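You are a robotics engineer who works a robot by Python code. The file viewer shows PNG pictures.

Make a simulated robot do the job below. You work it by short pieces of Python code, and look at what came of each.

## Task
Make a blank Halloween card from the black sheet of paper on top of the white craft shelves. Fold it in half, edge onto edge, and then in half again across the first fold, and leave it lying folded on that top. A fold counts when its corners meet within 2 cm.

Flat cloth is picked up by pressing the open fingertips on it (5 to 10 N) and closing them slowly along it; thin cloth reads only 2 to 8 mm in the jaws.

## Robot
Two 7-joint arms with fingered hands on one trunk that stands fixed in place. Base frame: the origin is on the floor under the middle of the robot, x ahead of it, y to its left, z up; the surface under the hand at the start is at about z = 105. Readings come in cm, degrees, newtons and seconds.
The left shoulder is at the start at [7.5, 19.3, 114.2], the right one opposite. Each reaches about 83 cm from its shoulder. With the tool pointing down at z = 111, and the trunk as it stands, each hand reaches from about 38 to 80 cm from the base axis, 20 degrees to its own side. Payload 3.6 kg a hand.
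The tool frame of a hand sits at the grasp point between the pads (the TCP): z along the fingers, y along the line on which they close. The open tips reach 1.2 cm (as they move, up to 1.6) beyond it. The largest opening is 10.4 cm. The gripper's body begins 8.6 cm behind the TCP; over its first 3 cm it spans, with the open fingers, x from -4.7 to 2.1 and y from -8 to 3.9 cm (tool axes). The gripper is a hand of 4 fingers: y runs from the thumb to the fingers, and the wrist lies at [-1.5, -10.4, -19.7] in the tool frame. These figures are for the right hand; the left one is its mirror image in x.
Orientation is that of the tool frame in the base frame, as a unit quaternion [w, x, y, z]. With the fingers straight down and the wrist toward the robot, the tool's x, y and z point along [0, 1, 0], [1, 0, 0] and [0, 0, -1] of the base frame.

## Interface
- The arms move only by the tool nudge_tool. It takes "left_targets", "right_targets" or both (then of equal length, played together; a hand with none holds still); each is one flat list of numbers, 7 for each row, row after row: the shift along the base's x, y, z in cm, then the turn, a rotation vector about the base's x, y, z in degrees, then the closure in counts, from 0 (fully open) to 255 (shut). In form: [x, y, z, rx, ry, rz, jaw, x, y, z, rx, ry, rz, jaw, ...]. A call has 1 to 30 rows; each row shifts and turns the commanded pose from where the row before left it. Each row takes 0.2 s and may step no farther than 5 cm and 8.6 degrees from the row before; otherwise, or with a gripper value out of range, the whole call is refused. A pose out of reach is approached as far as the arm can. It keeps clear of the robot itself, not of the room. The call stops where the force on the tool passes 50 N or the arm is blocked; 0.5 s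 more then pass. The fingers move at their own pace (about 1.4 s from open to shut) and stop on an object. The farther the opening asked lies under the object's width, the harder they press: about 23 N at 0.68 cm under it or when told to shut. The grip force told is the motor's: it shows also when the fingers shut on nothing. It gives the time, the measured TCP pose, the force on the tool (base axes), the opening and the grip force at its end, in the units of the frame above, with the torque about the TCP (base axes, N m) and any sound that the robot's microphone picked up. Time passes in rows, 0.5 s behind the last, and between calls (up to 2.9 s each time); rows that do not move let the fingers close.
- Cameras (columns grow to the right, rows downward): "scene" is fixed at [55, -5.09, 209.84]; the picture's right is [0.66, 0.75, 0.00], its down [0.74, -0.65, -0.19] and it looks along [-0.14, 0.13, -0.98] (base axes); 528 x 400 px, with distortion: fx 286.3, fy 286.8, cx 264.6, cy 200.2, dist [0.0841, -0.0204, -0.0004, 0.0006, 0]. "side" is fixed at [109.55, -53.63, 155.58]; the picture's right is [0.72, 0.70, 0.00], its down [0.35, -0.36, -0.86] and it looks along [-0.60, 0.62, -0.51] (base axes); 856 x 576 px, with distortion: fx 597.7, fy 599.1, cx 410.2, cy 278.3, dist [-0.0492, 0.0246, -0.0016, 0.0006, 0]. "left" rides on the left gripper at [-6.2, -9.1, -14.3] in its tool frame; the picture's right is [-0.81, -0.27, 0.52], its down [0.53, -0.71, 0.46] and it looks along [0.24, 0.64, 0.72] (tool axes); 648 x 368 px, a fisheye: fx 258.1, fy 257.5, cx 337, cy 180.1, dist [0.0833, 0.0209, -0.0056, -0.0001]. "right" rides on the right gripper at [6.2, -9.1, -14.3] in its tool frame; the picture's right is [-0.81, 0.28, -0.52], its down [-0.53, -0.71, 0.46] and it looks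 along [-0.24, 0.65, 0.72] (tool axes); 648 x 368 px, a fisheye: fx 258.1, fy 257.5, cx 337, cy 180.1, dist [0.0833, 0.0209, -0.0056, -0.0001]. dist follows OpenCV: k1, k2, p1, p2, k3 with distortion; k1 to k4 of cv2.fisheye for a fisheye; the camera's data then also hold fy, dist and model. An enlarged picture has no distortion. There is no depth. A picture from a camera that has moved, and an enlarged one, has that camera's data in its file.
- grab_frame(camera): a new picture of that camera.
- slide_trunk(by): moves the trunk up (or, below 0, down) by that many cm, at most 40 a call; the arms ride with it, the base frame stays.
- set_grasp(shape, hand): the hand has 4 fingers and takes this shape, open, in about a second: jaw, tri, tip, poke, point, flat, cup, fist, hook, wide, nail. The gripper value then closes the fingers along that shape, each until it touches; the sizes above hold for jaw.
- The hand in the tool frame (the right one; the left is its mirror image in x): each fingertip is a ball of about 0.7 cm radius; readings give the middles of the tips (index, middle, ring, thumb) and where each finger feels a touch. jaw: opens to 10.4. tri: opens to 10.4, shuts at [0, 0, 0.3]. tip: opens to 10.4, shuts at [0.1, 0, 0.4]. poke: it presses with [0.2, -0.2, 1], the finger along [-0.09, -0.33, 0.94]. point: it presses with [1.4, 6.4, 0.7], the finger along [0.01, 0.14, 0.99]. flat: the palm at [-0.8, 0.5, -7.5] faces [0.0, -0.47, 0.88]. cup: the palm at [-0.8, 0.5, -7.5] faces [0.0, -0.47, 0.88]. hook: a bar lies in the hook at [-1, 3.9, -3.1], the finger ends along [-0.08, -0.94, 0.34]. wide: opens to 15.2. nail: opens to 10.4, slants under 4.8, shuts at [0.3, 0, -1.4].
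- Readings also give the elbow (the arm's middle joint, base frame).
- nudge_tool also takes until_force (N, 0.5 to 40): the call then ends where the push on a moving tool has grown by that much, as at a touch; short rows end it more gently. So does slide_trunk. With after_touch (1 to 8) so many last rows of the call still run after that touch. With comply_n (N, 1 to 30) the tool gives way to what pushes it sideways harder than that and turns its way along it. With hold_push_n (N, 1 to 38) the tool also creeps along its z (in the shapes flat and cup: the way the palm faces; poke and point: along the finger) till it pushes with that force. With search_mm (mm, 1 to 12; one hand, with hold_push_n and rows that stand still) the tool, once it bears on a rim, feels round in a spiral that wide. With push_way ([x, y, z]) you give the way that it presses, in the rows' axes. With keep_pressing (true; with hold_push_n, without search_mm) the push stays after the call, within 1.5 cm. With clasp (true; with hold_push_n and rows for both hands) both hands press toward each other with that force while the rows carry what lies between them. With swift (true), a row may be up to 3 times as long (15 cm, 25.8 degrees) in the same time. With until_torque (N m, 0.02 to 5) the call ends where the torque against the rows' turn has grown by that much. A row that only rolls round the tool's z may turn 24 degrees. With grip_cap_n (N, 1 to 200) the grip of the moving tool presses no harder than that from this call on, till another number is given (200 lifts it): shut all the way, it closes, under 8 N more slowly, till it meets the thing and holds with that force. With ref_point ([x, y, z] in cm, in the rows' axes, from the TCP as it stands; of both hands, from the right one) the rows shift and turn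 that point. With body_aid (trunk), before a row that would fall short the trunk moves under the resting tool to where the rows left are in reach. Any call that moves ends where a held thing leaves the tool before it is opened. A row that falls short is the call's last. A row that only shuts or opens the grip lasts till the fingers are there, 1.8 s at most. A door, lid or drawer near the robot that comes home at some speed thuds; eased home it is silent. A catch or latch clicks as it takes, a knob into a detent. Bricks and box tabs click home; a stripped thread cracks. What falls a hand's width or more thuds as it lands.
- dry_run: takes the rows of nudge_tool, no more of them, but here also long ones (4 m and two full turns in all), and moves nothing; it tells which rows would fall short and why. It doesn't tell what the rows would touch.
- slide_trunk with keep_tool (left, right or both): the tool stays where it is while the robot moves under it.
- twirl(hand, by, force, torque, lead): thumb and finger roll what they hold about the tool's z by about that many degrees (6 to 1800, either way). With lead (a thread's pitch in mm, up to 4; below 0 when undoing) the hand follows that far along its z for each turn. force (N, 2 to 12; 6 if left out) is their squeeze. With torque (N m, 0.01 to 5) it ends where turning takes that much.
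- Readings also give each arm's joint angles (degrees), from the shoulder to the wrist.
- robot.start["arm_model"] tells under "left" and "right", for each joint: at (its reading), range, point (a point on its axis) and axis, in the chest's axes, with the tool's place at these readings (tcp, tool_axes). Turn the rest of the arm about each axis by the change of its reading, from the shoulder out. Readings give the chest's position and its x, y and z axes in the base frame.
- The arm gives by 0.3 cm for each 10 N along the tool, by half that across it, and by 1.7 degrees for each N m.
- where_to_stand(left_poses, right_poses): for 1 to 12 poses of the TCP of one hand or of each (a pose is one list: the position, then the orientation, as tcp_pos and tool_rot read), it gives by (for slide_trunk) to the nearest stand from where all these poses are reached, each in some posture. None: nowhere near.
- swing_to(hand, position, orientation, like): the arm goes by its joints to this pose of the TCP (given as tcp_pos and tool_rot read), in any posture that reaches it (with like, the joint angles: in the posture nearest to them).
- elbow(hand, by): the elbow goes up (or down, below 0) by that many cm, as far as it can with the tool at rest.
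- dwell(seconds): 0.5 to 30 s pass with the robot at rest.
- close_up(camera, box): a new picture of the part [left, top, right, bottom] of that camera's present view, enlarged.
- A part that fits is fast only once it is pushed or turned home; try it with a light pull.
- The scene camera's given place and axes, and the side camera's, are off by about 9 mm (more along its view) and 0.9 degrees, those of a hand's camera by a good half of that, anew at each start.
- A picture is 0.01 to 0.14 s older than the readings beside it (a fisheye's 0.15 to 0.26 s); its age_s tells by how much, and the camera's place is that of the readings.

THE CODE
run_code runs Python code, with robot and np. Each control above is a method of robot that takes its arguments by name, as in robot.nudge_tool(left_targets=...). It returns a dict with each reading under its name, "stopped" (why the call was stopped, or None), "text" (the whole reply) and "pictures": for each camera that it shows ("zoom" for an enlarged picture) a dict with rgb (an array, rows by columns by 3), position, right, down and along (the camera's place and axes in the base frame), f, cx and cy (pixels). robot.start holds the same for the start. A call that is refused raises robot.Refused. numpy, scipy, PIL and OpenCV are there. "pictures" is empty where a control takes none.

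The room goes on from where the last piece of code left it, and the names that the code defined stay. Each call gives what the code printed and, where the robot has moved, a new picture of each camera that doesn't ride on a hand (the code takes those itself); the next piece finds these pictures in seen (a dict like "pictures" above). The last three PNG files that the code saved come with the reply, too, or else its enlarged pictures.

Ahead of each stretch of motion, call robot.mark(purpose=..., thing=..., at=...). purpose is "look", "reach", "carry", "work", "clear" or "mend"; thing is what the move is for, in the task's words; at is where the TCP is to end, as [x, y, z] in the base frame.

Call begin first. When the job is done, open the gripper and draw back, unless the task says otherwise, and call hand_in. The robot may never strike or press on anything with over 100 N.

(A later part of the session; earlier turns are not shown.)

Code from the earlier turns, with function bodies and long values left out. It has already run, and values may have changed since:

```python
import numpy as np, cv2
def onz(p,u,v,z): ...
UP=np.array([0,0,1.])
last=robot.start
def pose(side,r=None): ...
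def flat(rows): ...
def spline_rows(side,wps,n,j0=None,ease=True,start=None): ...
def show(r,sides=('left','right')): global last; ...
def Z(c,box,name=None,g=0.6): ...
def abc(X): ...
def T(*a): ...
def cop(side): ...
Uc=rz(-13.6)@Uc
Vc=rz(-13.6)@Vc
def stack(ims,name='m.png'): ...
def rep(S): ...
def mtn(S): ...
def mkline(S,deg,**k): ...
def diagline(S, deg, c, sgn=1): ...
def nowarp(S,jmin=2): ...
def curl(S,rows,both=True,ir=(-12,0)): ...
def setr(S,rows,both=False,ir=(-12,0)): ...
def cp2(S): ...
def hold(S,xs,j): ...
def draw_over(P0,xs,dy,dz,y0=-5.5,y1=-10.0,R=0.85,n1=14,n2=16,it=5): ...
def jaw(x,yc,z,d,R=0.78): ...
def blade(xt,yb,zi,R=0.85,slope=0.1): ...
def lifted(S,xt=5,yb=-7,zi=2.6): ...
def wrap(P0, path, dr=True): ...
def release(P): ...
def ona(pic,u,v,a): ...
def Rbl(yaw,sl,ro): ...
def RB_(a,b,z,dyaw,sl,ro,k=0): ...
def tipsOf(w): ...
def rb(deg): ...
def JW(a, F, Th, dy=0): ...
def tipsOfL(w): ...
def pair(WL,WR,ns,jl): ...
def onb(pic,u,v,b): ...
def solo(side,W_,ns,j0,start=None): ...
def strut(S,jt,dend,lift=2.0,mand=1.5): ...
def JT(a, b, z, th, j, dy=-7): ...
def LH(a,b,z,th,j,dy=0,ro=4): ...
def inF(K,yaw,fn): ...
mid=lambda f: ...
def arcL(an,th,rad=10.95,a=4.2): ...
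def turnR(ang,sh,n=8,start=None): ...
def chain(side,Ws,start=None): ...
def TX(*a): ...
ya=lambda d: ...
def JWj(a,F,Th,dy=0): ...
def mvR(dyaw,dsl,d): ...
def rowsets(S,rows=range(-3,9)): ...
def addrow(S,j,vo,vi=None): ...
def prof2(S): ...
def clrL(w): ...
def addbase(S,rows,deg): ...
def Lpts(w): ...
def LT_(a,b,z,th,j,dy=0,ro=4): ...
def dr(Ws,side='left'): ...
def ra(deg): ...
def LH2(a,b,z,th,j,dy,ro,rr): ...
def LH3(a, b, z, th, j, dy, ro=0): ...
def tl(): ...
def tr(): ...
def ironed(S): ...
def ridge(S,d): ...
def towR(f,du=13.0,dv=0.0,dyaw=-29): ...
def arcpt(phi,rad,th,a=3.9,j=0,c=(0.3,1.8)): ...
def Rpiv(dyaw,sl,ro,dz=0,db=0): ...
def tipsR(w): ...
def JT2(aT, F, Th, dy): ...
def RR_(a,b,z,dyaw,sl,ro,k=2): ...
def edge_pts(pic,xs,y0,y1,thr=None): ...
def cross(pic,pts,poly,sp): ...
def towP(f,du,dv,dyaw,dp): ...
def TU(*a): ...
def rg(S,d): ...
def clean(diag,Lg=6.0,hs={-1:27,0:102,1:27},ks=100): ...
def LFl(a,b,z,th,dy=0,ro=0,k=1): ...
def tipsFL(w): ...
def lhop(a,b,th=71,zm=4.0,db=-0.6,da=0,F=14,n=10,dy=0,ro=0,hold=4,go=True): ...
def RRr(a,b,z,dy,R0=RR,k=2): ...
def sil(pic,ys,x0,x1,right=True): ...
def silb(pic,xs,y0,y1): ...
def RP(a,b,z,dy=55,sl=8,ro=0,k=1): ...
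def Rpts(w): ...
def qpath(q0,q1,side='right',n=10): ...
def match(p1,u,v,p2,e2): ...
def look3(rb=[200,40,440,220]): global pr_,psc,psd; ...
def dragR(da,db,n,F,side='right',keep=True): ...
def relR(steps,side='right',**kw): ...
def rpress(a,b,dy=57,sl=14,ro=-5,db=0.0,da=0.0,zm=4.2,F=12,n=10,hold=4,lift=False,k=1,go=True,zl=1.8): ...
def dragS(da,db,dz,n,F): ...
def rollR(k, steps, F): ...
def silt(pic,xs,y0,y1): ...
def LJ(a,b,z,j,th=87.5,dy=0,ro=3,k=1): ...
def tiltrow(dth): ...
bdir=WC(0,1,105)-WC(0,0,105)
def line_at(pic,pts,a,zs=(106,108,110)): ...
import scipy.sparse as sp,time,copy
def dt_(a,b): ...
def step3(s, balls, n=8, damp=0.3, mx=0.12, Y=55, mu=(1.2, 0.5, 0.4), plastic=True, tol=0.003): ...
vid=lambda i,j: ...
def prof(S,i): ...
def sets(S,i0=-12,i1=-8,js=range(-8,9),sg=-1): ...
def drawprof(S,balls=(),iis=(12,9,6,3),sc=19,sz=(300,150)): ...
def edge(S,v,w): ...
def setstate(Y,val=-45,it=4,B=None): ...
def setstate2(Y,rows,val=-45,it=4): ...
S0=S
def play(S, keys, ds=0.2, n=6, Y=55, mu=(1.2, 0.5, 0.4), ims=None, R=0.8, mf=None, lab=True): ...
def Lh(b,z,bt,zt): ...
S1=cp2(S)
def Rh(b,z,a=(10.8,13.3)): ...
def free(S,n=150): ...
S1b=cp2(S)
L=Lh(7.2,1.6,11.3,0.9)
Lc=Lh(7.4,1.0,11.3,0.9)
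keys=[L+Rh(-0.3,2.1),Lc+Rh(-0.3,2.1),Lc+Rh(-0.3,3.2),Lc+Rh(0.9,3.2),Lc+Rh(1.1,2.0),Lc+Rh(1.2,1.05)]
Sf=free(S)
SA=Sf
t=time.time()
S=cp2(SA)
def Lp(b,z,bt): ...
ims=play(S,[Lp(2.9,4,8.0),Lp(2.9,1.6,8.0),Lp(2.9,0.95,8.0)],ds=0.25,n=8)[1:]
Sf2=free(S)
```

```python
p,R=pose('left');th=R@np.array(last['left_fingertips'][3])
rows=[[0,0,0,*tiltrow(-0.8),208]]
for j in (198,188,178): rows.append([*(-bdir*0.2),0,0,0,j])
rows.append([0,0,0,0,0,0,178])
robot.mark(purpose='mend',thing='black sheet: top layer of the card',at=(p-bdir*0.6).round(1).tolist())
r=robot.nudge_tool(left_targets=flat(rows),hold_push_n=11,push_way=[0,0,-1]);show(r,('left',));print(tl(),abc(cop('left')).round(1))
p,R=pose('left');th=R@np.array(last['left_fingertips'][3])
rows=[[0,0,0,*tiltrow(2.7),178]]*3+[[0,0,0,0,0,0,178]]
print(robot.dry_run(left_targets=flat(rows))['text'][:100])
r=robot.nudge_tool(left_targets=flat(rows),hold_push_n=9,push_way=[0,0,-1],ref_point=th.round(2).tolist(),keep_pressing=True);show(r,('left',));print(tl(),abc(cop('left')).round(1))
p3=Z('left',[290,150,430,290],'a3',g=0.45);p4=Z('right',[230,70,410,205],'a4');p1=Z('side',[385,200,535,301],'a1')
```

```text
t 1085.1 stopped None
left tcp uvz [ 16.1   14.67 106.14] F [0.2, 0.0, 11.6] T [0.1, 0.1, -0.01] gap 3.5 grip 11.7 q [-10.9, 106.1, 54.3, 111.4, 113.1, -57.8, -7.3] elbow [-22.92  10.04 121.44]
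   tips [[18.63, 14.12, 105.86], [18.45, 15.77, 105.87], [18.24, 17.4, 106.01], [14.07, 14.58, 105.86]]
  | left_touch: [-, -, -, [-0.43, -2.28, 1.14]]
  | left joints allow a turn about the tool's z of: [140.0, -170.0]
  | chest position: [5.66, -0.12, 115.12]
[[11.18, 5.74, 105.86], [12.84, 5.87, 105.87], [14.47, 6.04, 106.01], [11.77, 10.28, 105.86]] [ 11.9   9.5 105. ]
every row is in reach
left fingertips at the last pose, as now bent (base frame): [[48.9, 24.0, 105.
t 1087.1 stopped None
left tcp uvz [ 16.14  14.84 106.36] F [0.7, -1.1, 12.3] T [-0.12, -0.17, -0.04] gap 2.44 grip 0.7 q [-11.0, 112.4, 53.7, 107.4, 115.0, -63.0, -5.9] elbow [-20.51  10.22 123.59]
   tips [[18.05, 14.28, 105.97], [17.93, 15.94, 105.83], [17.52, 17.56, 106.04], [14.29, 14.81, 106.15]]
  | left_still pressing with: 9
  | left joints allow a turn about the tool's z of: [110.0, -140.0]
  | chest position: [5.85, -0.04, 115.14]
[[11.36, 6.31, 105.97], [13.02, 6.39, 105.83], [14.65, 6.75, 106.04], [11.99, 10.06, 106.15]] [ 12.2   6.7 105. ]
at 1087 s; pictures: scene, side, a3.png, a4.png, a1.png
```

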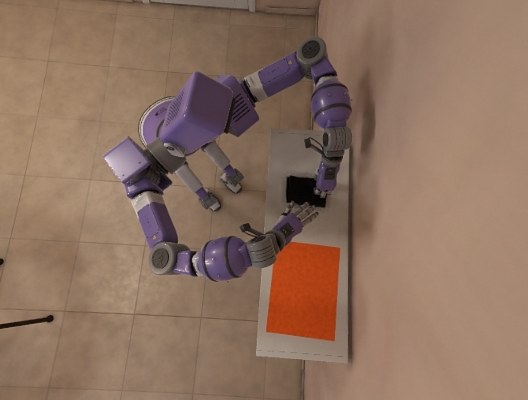

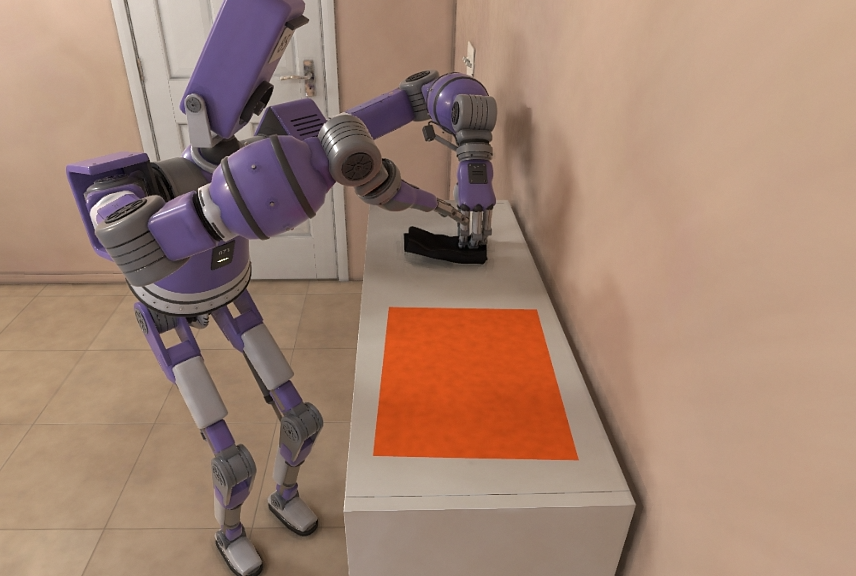

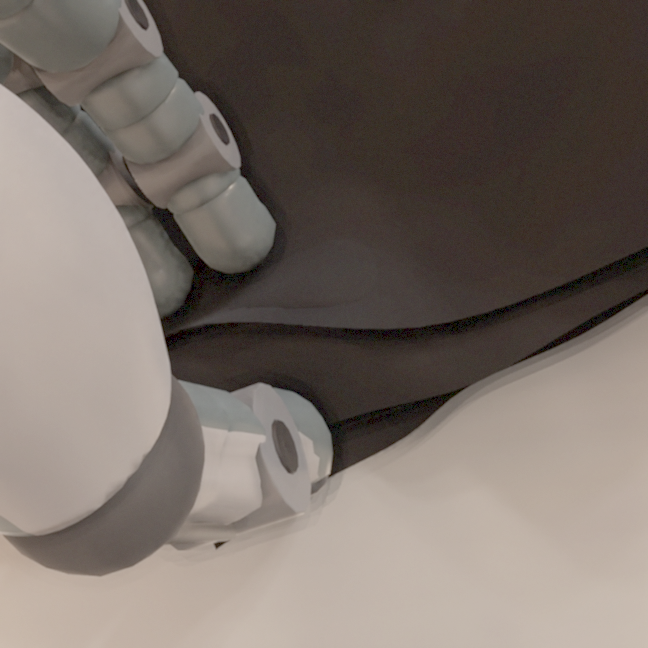

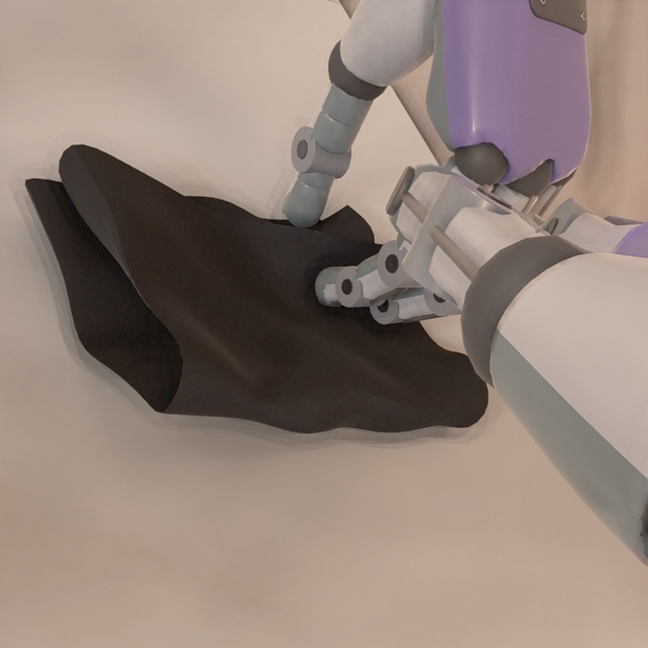

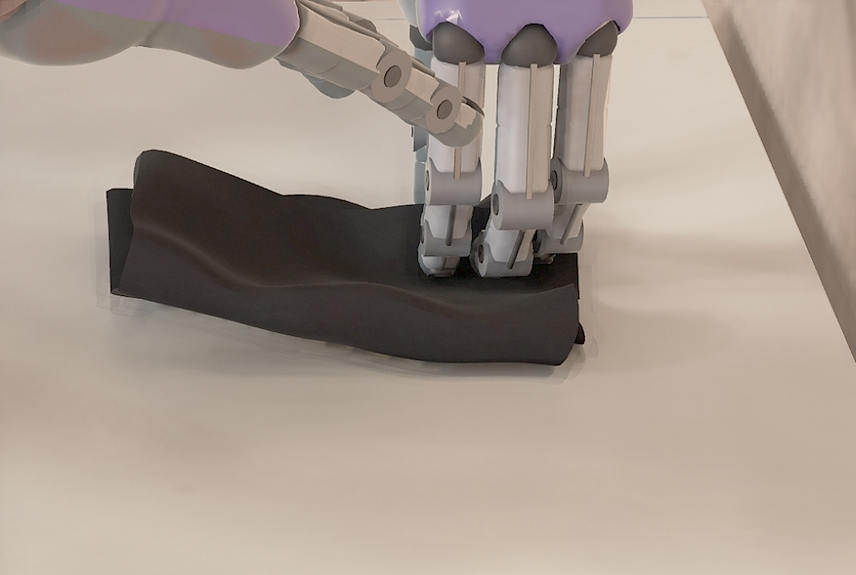

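```python
p,R=pose('left');th=R@np.array(last['left_fingertips'][3])
rows=[[0,0,0,*tiltrow(-3.0),178]]*5+[[0,0,0,0,0,0,178]]
print(robot.dry_run(left_targets=flat(rows))['text'][:100])
r=robot.nudge_tool(left_targets=flat(rows),hold_push_n=10,push_way=[0,0,-1],ref_point=th.round(2).tolist(),keep_pressing=True);show(r,('left',));print(tl(),abc(cop('left')).round(1))
p3=Z('left',[290,150,430,290],'a3',g=0.45);p4=Z('right',[230,70,410,205],'a4');p1=Z('side',[385,200,535,301],'a1')
```

```text
every row is in reach
left fingertips at the last pose, as now bent (base frame): [[49.0, 23.9, 105.
t 1088.6 stopped None
left tcp uvz [ 15.82  14.74 106.55] F [-1.8, 0.8, 10.4] T [0.14, 0.16, 0.01] gap 2.44 grip 0.4 q [-10.1, 100.7, 54.2, 114.0, 112.9, -53.7, -9.7] elbow [-25.07   9.3  119.41]
   tips [[17.88, 14.16, 106.54], [17.8, 15.89, 106.46], [17.19, 17.47, 106.64], [14.05, 14.61, 105.99]]
  | left_still pressing with: 10
  | left_touch: [-, -, -, [-0.42, -2.07, 1.19]]
  | left joints allow a turn about the tool's z of: [160.0, -180.0]
  | chest position: [5.83, 0.01, 115.14]
[[11.24, 6.48, 106.54], [12.98, 6.51, 106.46], [14.57, 7.09, 106.64], [11.8, 10.3, 105.99]] [ 12.   10.3 105. ]
at 1089 s; pictures: scene, side, a3.png, a4.png, a1.png
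```

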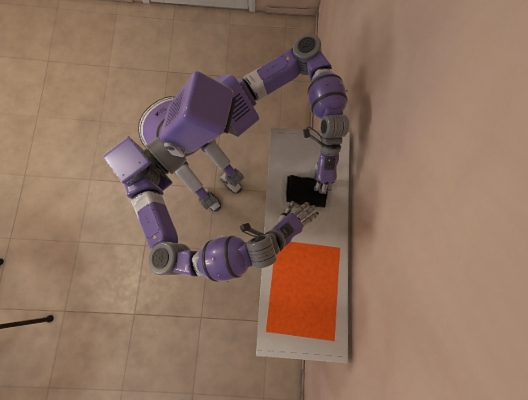

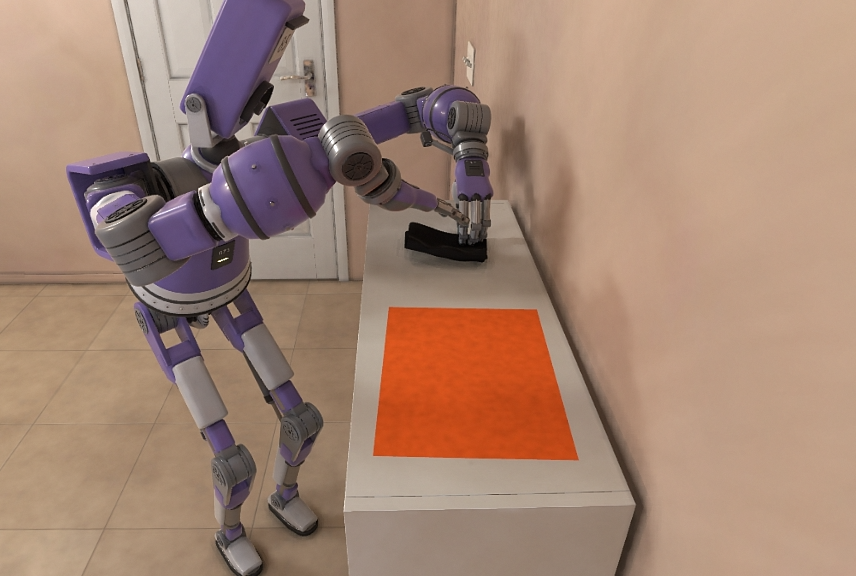

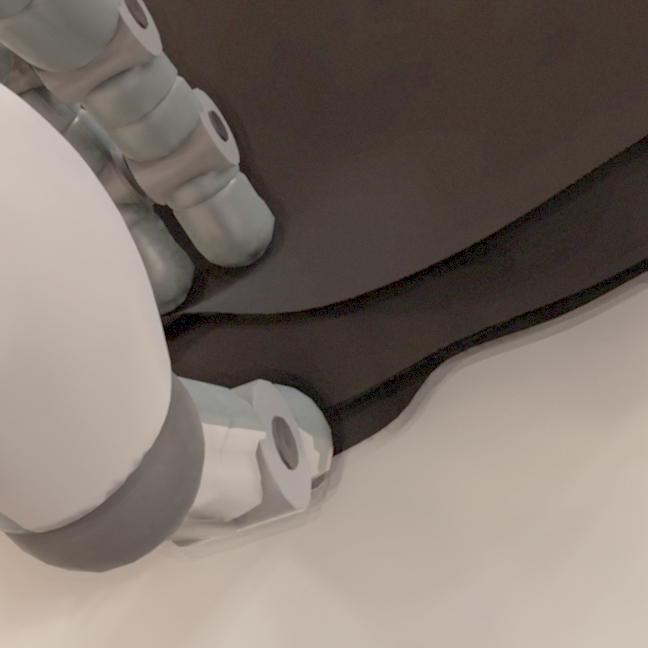

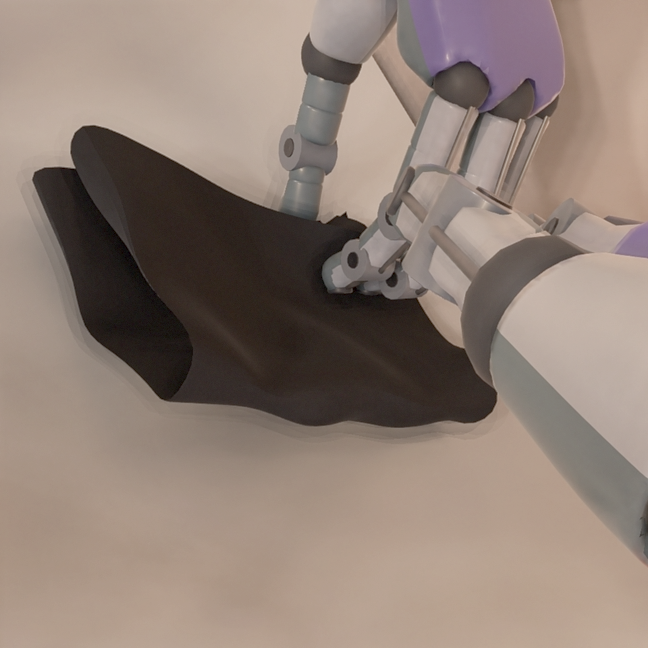

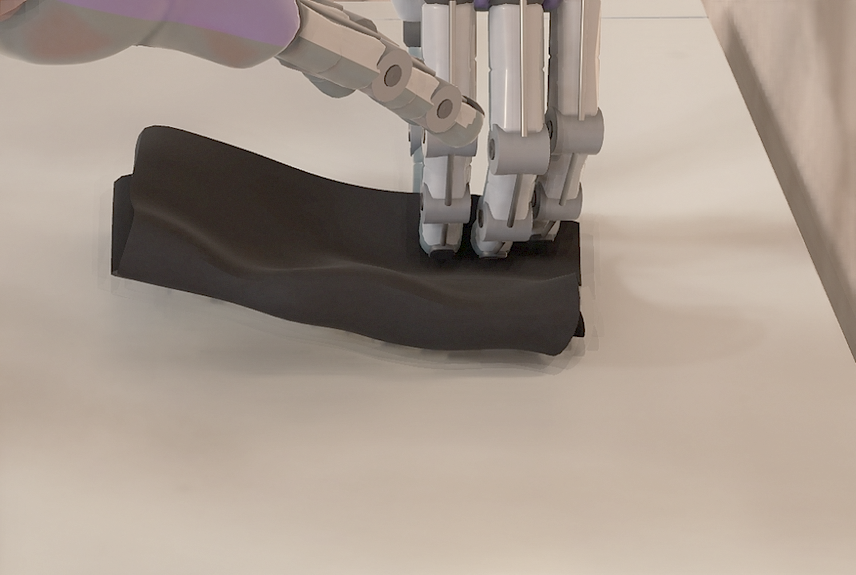

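```python
p2=Z('scene',[280,165,350,218],'a2',g=0.45)
print('K',T((p1,112,273),(p4,166,400)),T((p1,118,274),(p4,172,400)))
print('M1',T((p1,150,127),(p4,80,128)))
print('M2',T((p1,116,180),(p4,35,173)))
print('H',T((p1,556,354),(p4,488,419)))
sb=silb(p1,range(120,556,6),255,380);rb_=silb(p4,range(180,490,6),380,450)
for a in (1.5,3,6,9,11,13,13.8):
    print(a,'side low',line_at(p1,sb,a),'right',line_at(p4,rb_,a))
for n,pp,(u,v),z in [('Dedge',p3,(190,312),106.2),('Dedge',p3,(300,312),106.4),('Dedge',p3,(420,268),106.6),('Aedge',p3,(332,407),105.7),('Cedge',p3,(335,453),105.2),('Cedge',p3,(400,412),105.2)]:
    print(n,abc(onz(pp,u,v,z)).round(1))
```

```text
K ([0.2, 0.5, 108.7], [0.16, 0.16]) ([0.3, 0.5, 108.7], [0.16, 0.16])
M1 ([2.1, 10.2, 108.8], [0.05, 0.05])
M2 ([1.0, 10.0, 107.1], [0.03, 0.03])
H ([13.5, -1.6, 106.7], [0.45, 0.45])
1.5 side low [4.7, 0.7, -3.3] right [nan, 0.8, -0.7]
3 side low [3.8, -0.2, -4.3] right [1.9, 0.4, -1.6]
6 side low [1.6, -2.3, -6.2] right [0.7, -0.7, -2.2]
9 side low [-0.2, -4.3, -8.2] right [0.1, -1.4, -2.6]
11 side low [-1.3, -5.0, -8.6] right [-0.5, -1.7, nan]
13 side low [-1.3, nan, nan] right [-0.6, nan, nan]
13.8 side low [nan, nan, nan] right [-0.9, nan, nan]
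Dedge [ 12.2   7.5 106.2]
Dedge [ 10.4   8.9 106.4]
Dedge [  8.3   9.4 106.6]
Aedge [ 10.6  10.2 105.7]
Cedge [ 10.9  10.6 105.2]
Cedge [  9.7  10.5 105.2]
at 1089 s; pictures: a2.png
```

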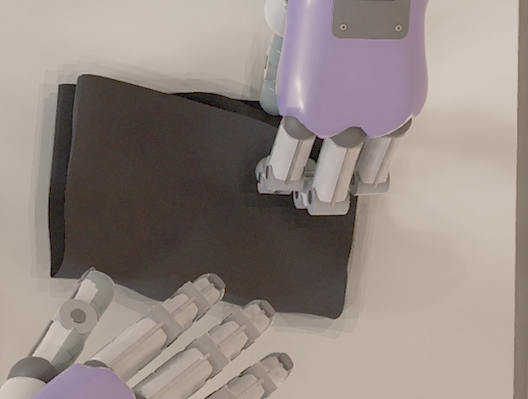

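```python
cb=np.array([(53,276),(80,278),(130,291),(165,301),(235,305),(285,314),(310,315),(338,319)])
for a in (3,6,9,10.5,12,13.3):
    print(a,'side low',line_at(p1,sb,a,(106,107)),'right',line_at(p4,rb_,a,(106,107)),'scene',line_at(p2,cb,a,(106,107)))
print('H',T((p1,556,354),(p2,338,319)),T((p4,488,419),(p2,338,319)))
Ws=[RP(10.5,-4.2,6,45,16,-5),RP(12.6,-4.0,2.6,57,14,-5),RP(12.8,-3.2,1.6,57,14,-5)]
for w in Ws: print(tipsR(w),Rpts(w))
print(dr(Ws+[RP(12.8,-0.2,1.8,57,14,-5),RP(12.8,1.2,0.9,57,14,-5)],'right'))
```

```text
3 side low [3.8, 1.8] right [1.9, 1.2] scene [0.9, 0.7]
6 side low [1.6, -0.3] right [0.7, -0.2] scene [0.1, -0.1]
9 side low [-0.2, -2.1] right [0.1, -0.8] scene [-0.1, -0.3]
10.5 side low [-1.1, -3.0] right [-0.5, -1.0] scene [-0.3, -0.5]
12 side low [-1.5, -3.3] right [-0.6, -1.1] scene [-0.6, -0.8]
13.3 side low [-1.1, nan] right [-0.7, -1.4] scene [-0.7, -0.9]
H ([13.9, -0.8, 105.9], [0.39, 0.39]) ([14.2, -1.1, 106.8], [0.18, 0.18])
[[8.1, -3.3, 111.2], [10.5, -4.2, 111.0], [11.4, -6.3, 111.6], [3.0, -4.5, 112.4]] {'cam': [39.4, -6.8, 118.5], 'wrist': [46.1, -3.1, 124.1], 'body': [40.8, 2.1, 114.3]}
[[10.0, -3.6, 107.8], [12.6, -4.0, 107.6], [13.9, -5.9, 108.1], [5.3, -5.9, 108.8]] {'cam': [43.4, -2.2, 114.3], 'wrist': [49.3, 2.8, 119.9], 'body': [42.8, 7.0, 110.3]}
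[[10.2, -2.8, 106.8], [12.8, -3.2, 106.6], [14.1, -5.1, 107.1], [5.5, -5.1, 107.8]] {'cam': [42.6, -2.0, 113.3], 'wrist': [48.5, 3.0, 118.9], 'body': [42.0, 7.1, 109.3]}
every row is in reach
at 1089 s; pictures: scene, side
```

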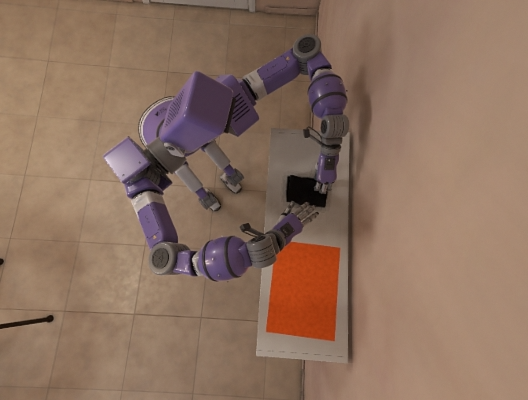

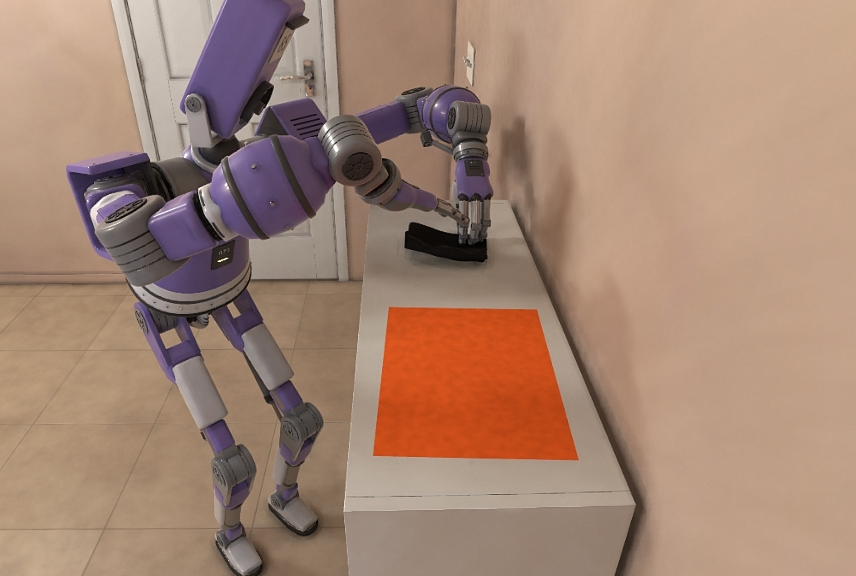

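```python
t=time.time();S=cp2(S1b);r_=np.radians
S.th0[S.line(j=0,ir=(-12,-6))]=-r_(-20);S.th0[S.line(j=1,ir=(-12,-6))]=-r_(-35);S.th0[S.line(j=2,ir=(-12,-6))]=-r_(-20);S.th0[S.line(j=-1,ir=(-12,-6))]=-r_(110);S.th0[S.line(j=-3,ir=(-12,-6))]=-r_(30)
S.th0[S.line(j=1,ir=(6,12))]=r_(0)
L=Lh(7.4,1.6,11.3,0.9)
for k in range(8): step3(S,[(np.array(c),0.8,np.zeros(3),1.0) for c in L],n=10,damp=0.05)
Sl=cp2(S);ims=[drawprof(S,iis=(12,10,8,5),sz=(300,110))];print(S.X[vid(-10,-1)].round(2),S.X[vid(-10,0)].round(2),rep(S))
v=S.X[vid(-10,-1)];b0=v[1]-0.8
keys=[L+Rh(*p) for p in ((b0-0.2,0.8),(b0+0.5,0.85),(b0+1.0,1.4),(b0+1.6,1.9),(b0+2.2,2.1))]
ims=play(S,keys,ds=0.12,n=8,ims=ims);print(rep(S),time.time()-t);Sm=cp2(S);stack(ims)
```

```text
[12.65 -0.53  2.44] [12.68  0.34  1.53] ({'A': [15.0, 11.7, 0.2], 'B': [15.1, 11.7, 0.1], 'C': [15.1, 11.4, -0.0], 'D': [16.0, 8.9, 0.5], 'M1': [1.5, 10.9, 4.2], 'M2': [-0.0, 11.4, 0.7], 'K': [0.1, 0.1, 0.8], 'Ho': [15.2, 0.4, 1.6], 'Hi': [15.3, 0.5, 1.7]}, {'AD': 3.0, 'BC': 0.3, 'AB': 0.1, 'CD': 2.7, 'BD': 3.0, 'AC': 0.4, 'MM': 3.8, 'top': np.float64(4.2)})
({'A': [15.0, 12.1, 0.2], 'B': [15.1, 12.1, 0.1], 'C': [15.2, 11.8, 0.0], 'D': [15.8, 9.3, 0.4], 'M1': [1.2, 11.7, 3.4], 'M2': [-0.1, 11.7, 0.5], 'K': [0.1, 0.5, 1.3], 'Ho': [15.2, 1.5, 2.7], 'Hi': [15.3, 1.6, 2.7]}, {'AD': 2.9, 'BC': 0.3, 'AB': 0.1, 'CD': 2.6, 'BD': 2.9, 'AC': 0.4, 'MM': 3.2, 'top': np.float64(4.0)}) 20.410885095596313
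at 1089 s; pictures: m.png
```

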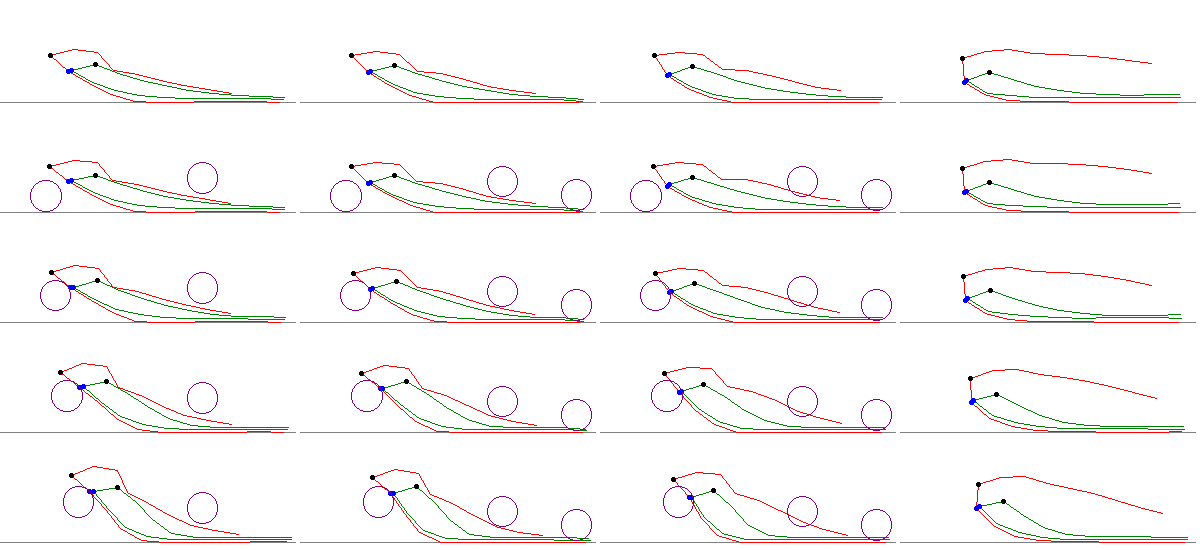

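```python
Ws=[RP(10.5,-4.2,6,45,16,-5),RP(12.5,-3.9,2.2,57,14,-5),RP(12.7,-2.8,1.0,57,14,-5)]
rows=spline_rows('right',Ws,14,j0=0)
print(robot.dry_run(right_targets=flat(rows))['text'][:60])
robot.mark(purpose='mend',thing='black sheet: crease of the second fold',at=RP(12.8,-0.7,1.7,57,14,-5)[0].round(1).tolist())
r=robot.nudge_tool(right_targets=flat(rows));show(r);print(tl(),tr())
p4=Z('right',[250,80,450,230],'a4',g=0.45);p1=Z('side',[385,200,535,301],'a1',g=0.45);p2=Z('scene',[280,165,350,218],'a2',g=0.45)
```

```text
every row is in reach
right fingertips at the last pose, as 
t 1092.5 stopped None
left tcp uvz [ 16.    14.75 106.4 ] F [-1.6, 1.2, 8.6] T [0.15, 0.15, -0.01] gap 2.56 grip 0.1 q [-10.1, 100.7, 54.2, 114.1, 112.9, -53.5, -9.6] elbow [-25.07   9.3  119.41]
   tips [[18.06, 14.17, 106.39], [17.98, 15.91, 106.31], [17.36, 17.48, 106.49], [14.29, 14.67, 105.82]]
right tcp uvz [ 35.24  10.5  101.43] F [0.3, -1.1, 0.0] T [-0.01, 0.05, 0.02] gap 9.59 grip 0.1 q [116.9, 3.7, -68.1, 41.1, 118.0, -81.2, -73.2] elbow [ 39.04 -23.85 113.42]
   tips [[26.83, 13.51, 105.93], [27.15, 16.06, 105.98], [28.96, 17.5, 106.33], [29.22, 8.86, 107.02]]
  | left_still pressing with: 10
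  | left_touch: [-, -, -, [-0.39, -2.07, 1.25]]
  | right joints allow a turn about the tool's z of: [180.0, -10.0]
  | chest position: [5.83, 0.01, 115.14]
[[11.25, 6.31, 106.39], [12.99, 6.34, 106.31], [14.58, 6.91, 106.49], [11.85, 10.06, 105.82]] [[10.35, -2.45, 105.93], [12.9, -2.83, 105.98], [14.29, -4.68, 106.33], [5.65, -4.71, 107.02]]
at 1093 s; pictures: scene, side, a4.png, a1.png, a2.png
```

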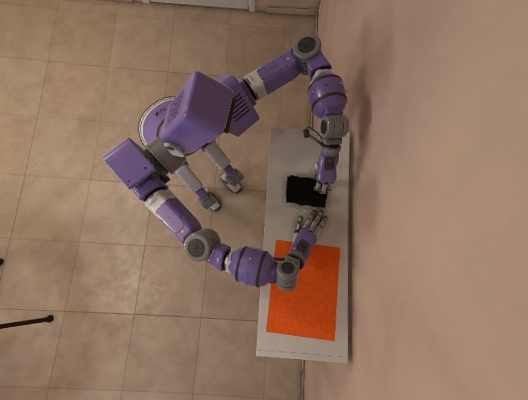

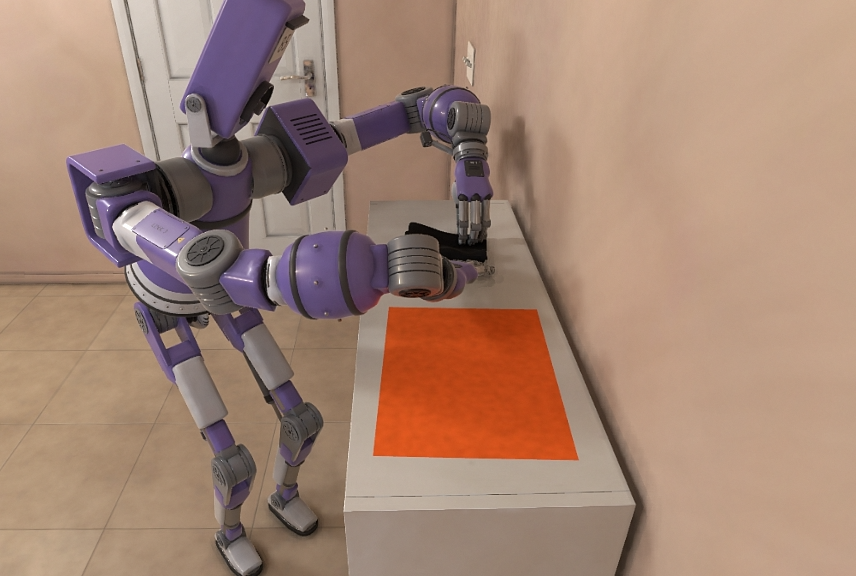

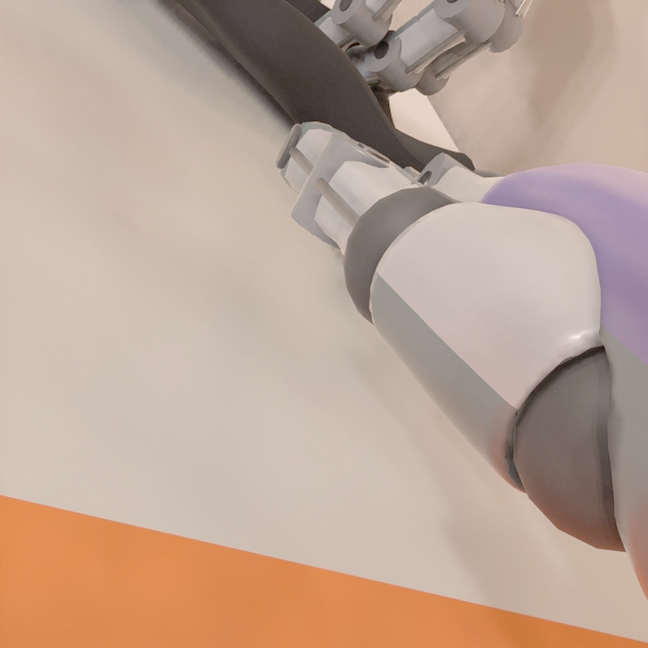

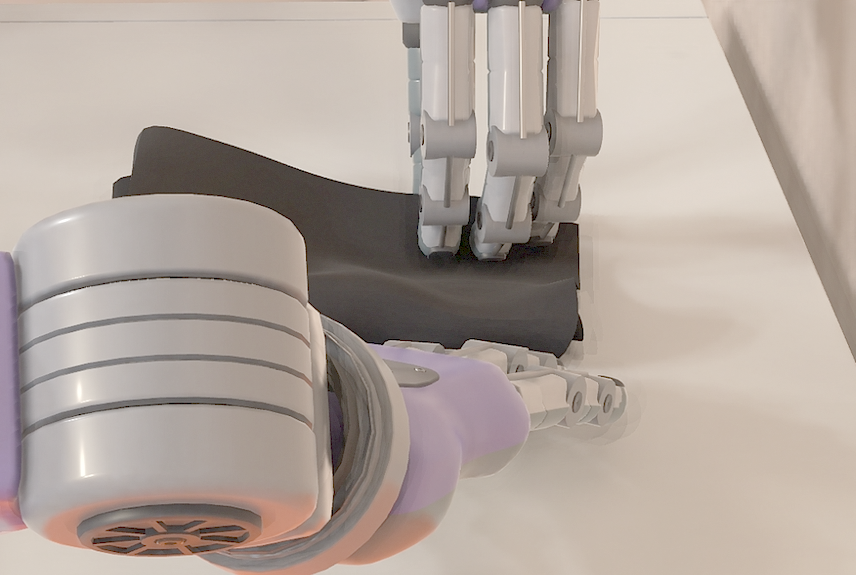

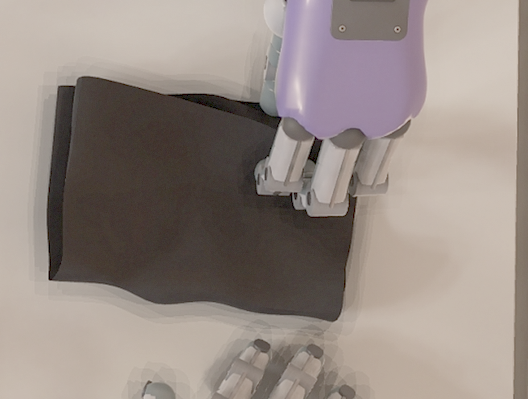

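```python
def relrows(steps,j=0):
    rows=[]
    for da,db,dz in steps:
        v=Uc*da+Vc*db+UP*dz;rows.append([v[0],v[1],v[2],0,0,0,j])
    return rows
def looks(lb=[290,150,430,290],rb=[250,60,410,180]):
    global p1,p2,p3,p4
    p1=Z('side',[440,215,520,275],'a1',g=0.45);p2=Z('scene',[280,165,350,218],'a2',g=0.45);p3=Z('left',lb,'a3',g=0.45)
r=robot.nudge_tool(right_targets=flat(relrows([(0,0.6,-0.05),(0,0.6,-0.05),(0,0.45,0.1),(0,0.35,0.35),(0,0.3,0.35)])));print(r['right_contact_force'],r['left_contact_force']);last={**last,**r};print(tl(),tr())
looks([290,100,450,290])
```

```text
[0.7, -1.0, 0.9] [-1.1, 1.5, 9.9]
[[11.24, 6.3, 106.39], [12.98, 6.33, 106.31], [14.57, 6.9, 106.49], [11.84, 10.05, 105.82]] [[10.57, -0.22, 106.89], [12.98, -0.57, 106.91], [14.37, -2.42, 107.26], [5.73, -2.43, 107.94]]
at 1094 s; pictures: scene, side, a1.png, a2.png, a3.png
```

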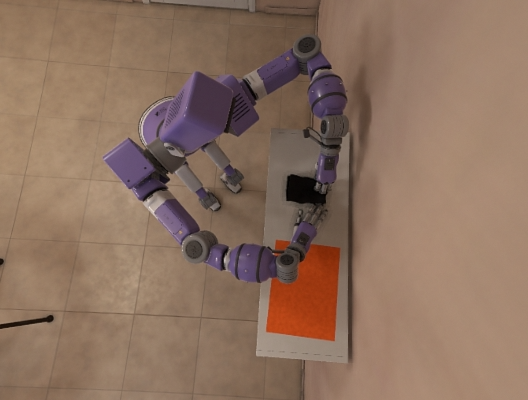

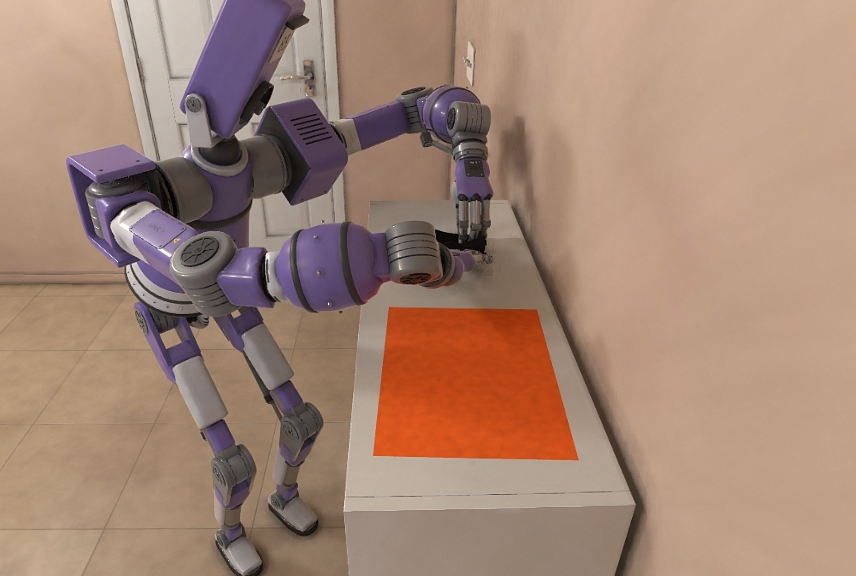

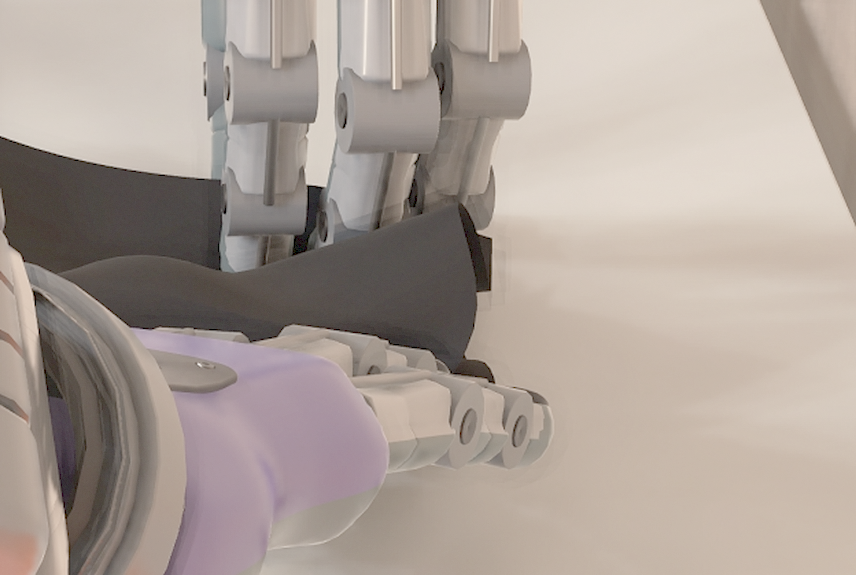

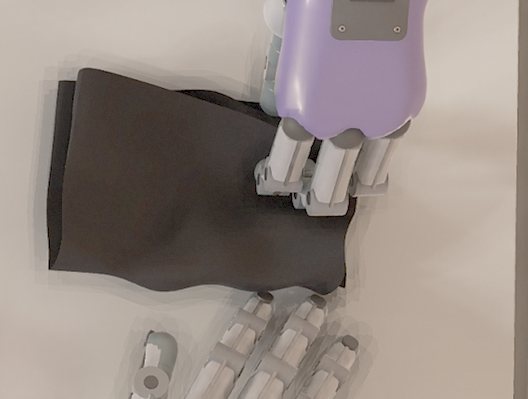

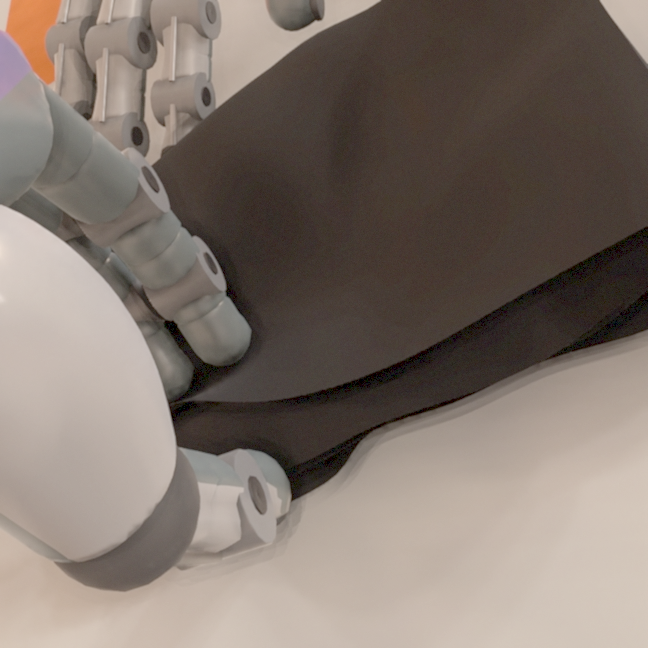

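```python
p,R=pose('left');th=R@np.array(last['left_fingertips'][3])
rows=[[0,0,0,*tiltrow(-2.5),178]]+[[*(bdir*0.2),*tiltrow(-1.5),j] for j in (188,198,208)]+[[0,0,0,0,0,0,208]]
print(robot.dry_run(left_targets=flat(rows))['text'][:100])
robot.mark(purpose='mend',thing='black sheet: top layer of the card',at=(p+bdir*0.6).round(1).tolist())
r=robot.nudge_tool(left_targets=flat(rows),hold_push_n=10,push_way=[0,0,-1],ref_point=th.round(2).tolist(),keep_pressing=True);show(r,('left',));print(tl(),abc(cop('left')).round(1),tr())
looks([290,100,450,290])
```

```text
every row is in reach
left fingertips at the last pose, as now bent (base frame): [[48.5, 24.3, 106.
t 1095.6 stopped None
left tcp uvz [ 15.28  14.74 106.07] F [-1.0, 0.0, 4.6] T [-0.02, 0.01, -0.04] gap 1.71 grip 4.6 q [-10.2, 93.5, 53.9, 117.6, 112.3, -49.0, -13.2] elbow [-27.33   8.37 116.28]
   tips [[16.69, 14.23, 106.18], [16.7, 15.92, 106.12], [16.47, 17.53, 106.2], [14.72, 14.58, 105.95]]
  | left_still pressing with: 10
  | left_touch: [-, -, -, [-0.4, -0.76, 0.87]]
  | left joints allow a turn about the tool's z of: [170.0, -180.0]
  | chest position: [5.87, 0.01, 115.15]
[[11.35, 7.67, 106.18], [13.04, 7.61, 106.12], [14.65, 7.8, 106.2], [11.75, 9.63, 105.95]] [ 11.6   8.8 105. ] [[10.52, -0.12, 106.97], [13.0, -0.54, 106.9], [14.4, -2.38, 107.25], [5.75, -2.42, 107.92]]
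at 1096 s; pictures: scene, side, a1.png, a2.png, a3.png
```

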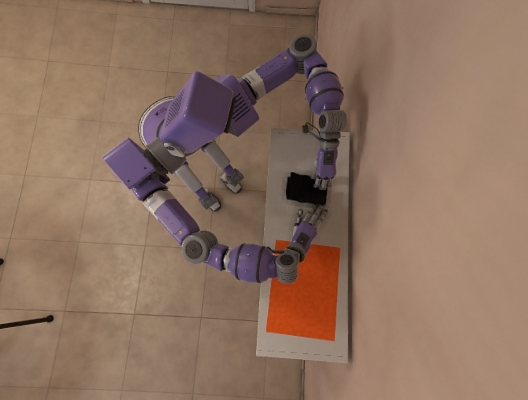

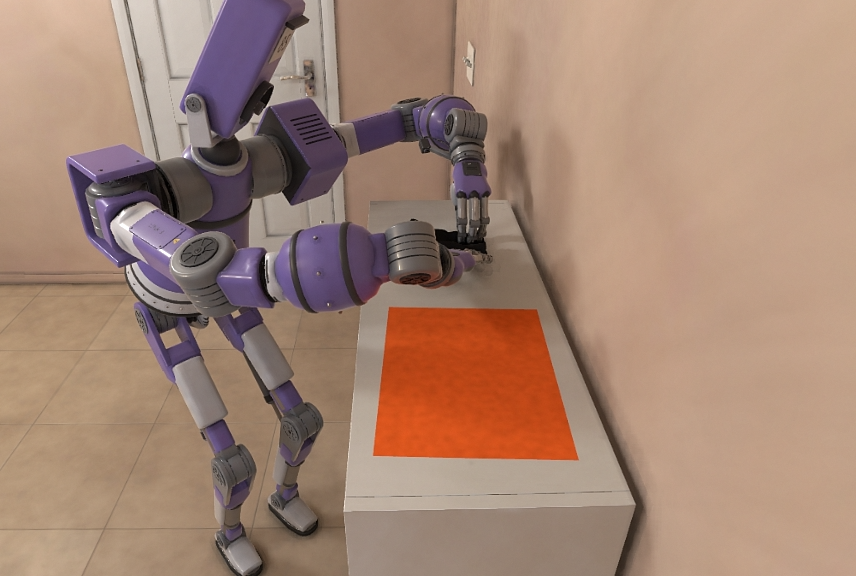

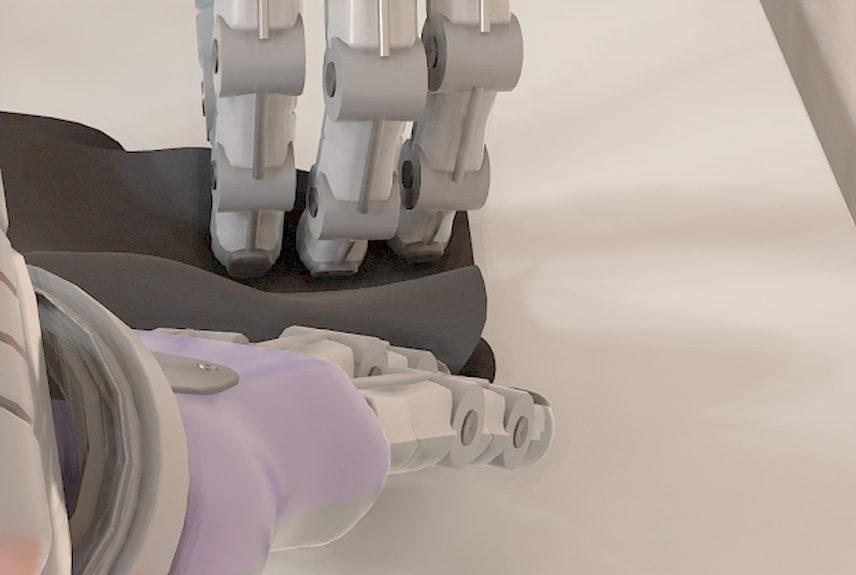

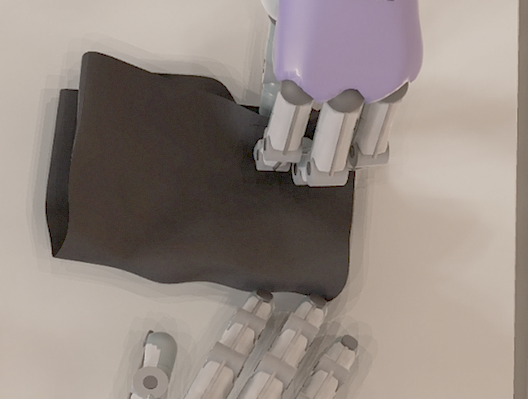

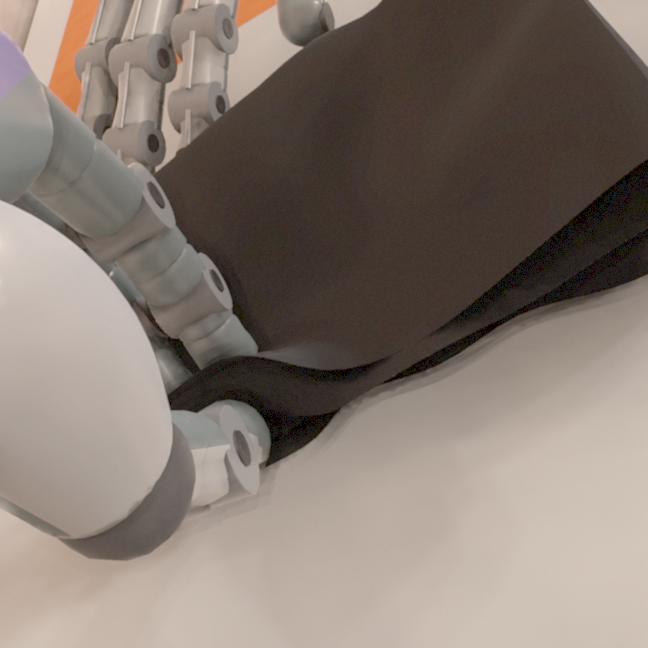

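```python
p2=Z('scene',[310,180,340,210],'a2',g=0.4);p3=Z('left',[315,185,395,255],'a3',g=0.35);p4=Z('right',[255,20,395,130],'a4',g=0.4)
```

```text
at 1096 s; pictures: a2.png, a3.png, a4.png
```

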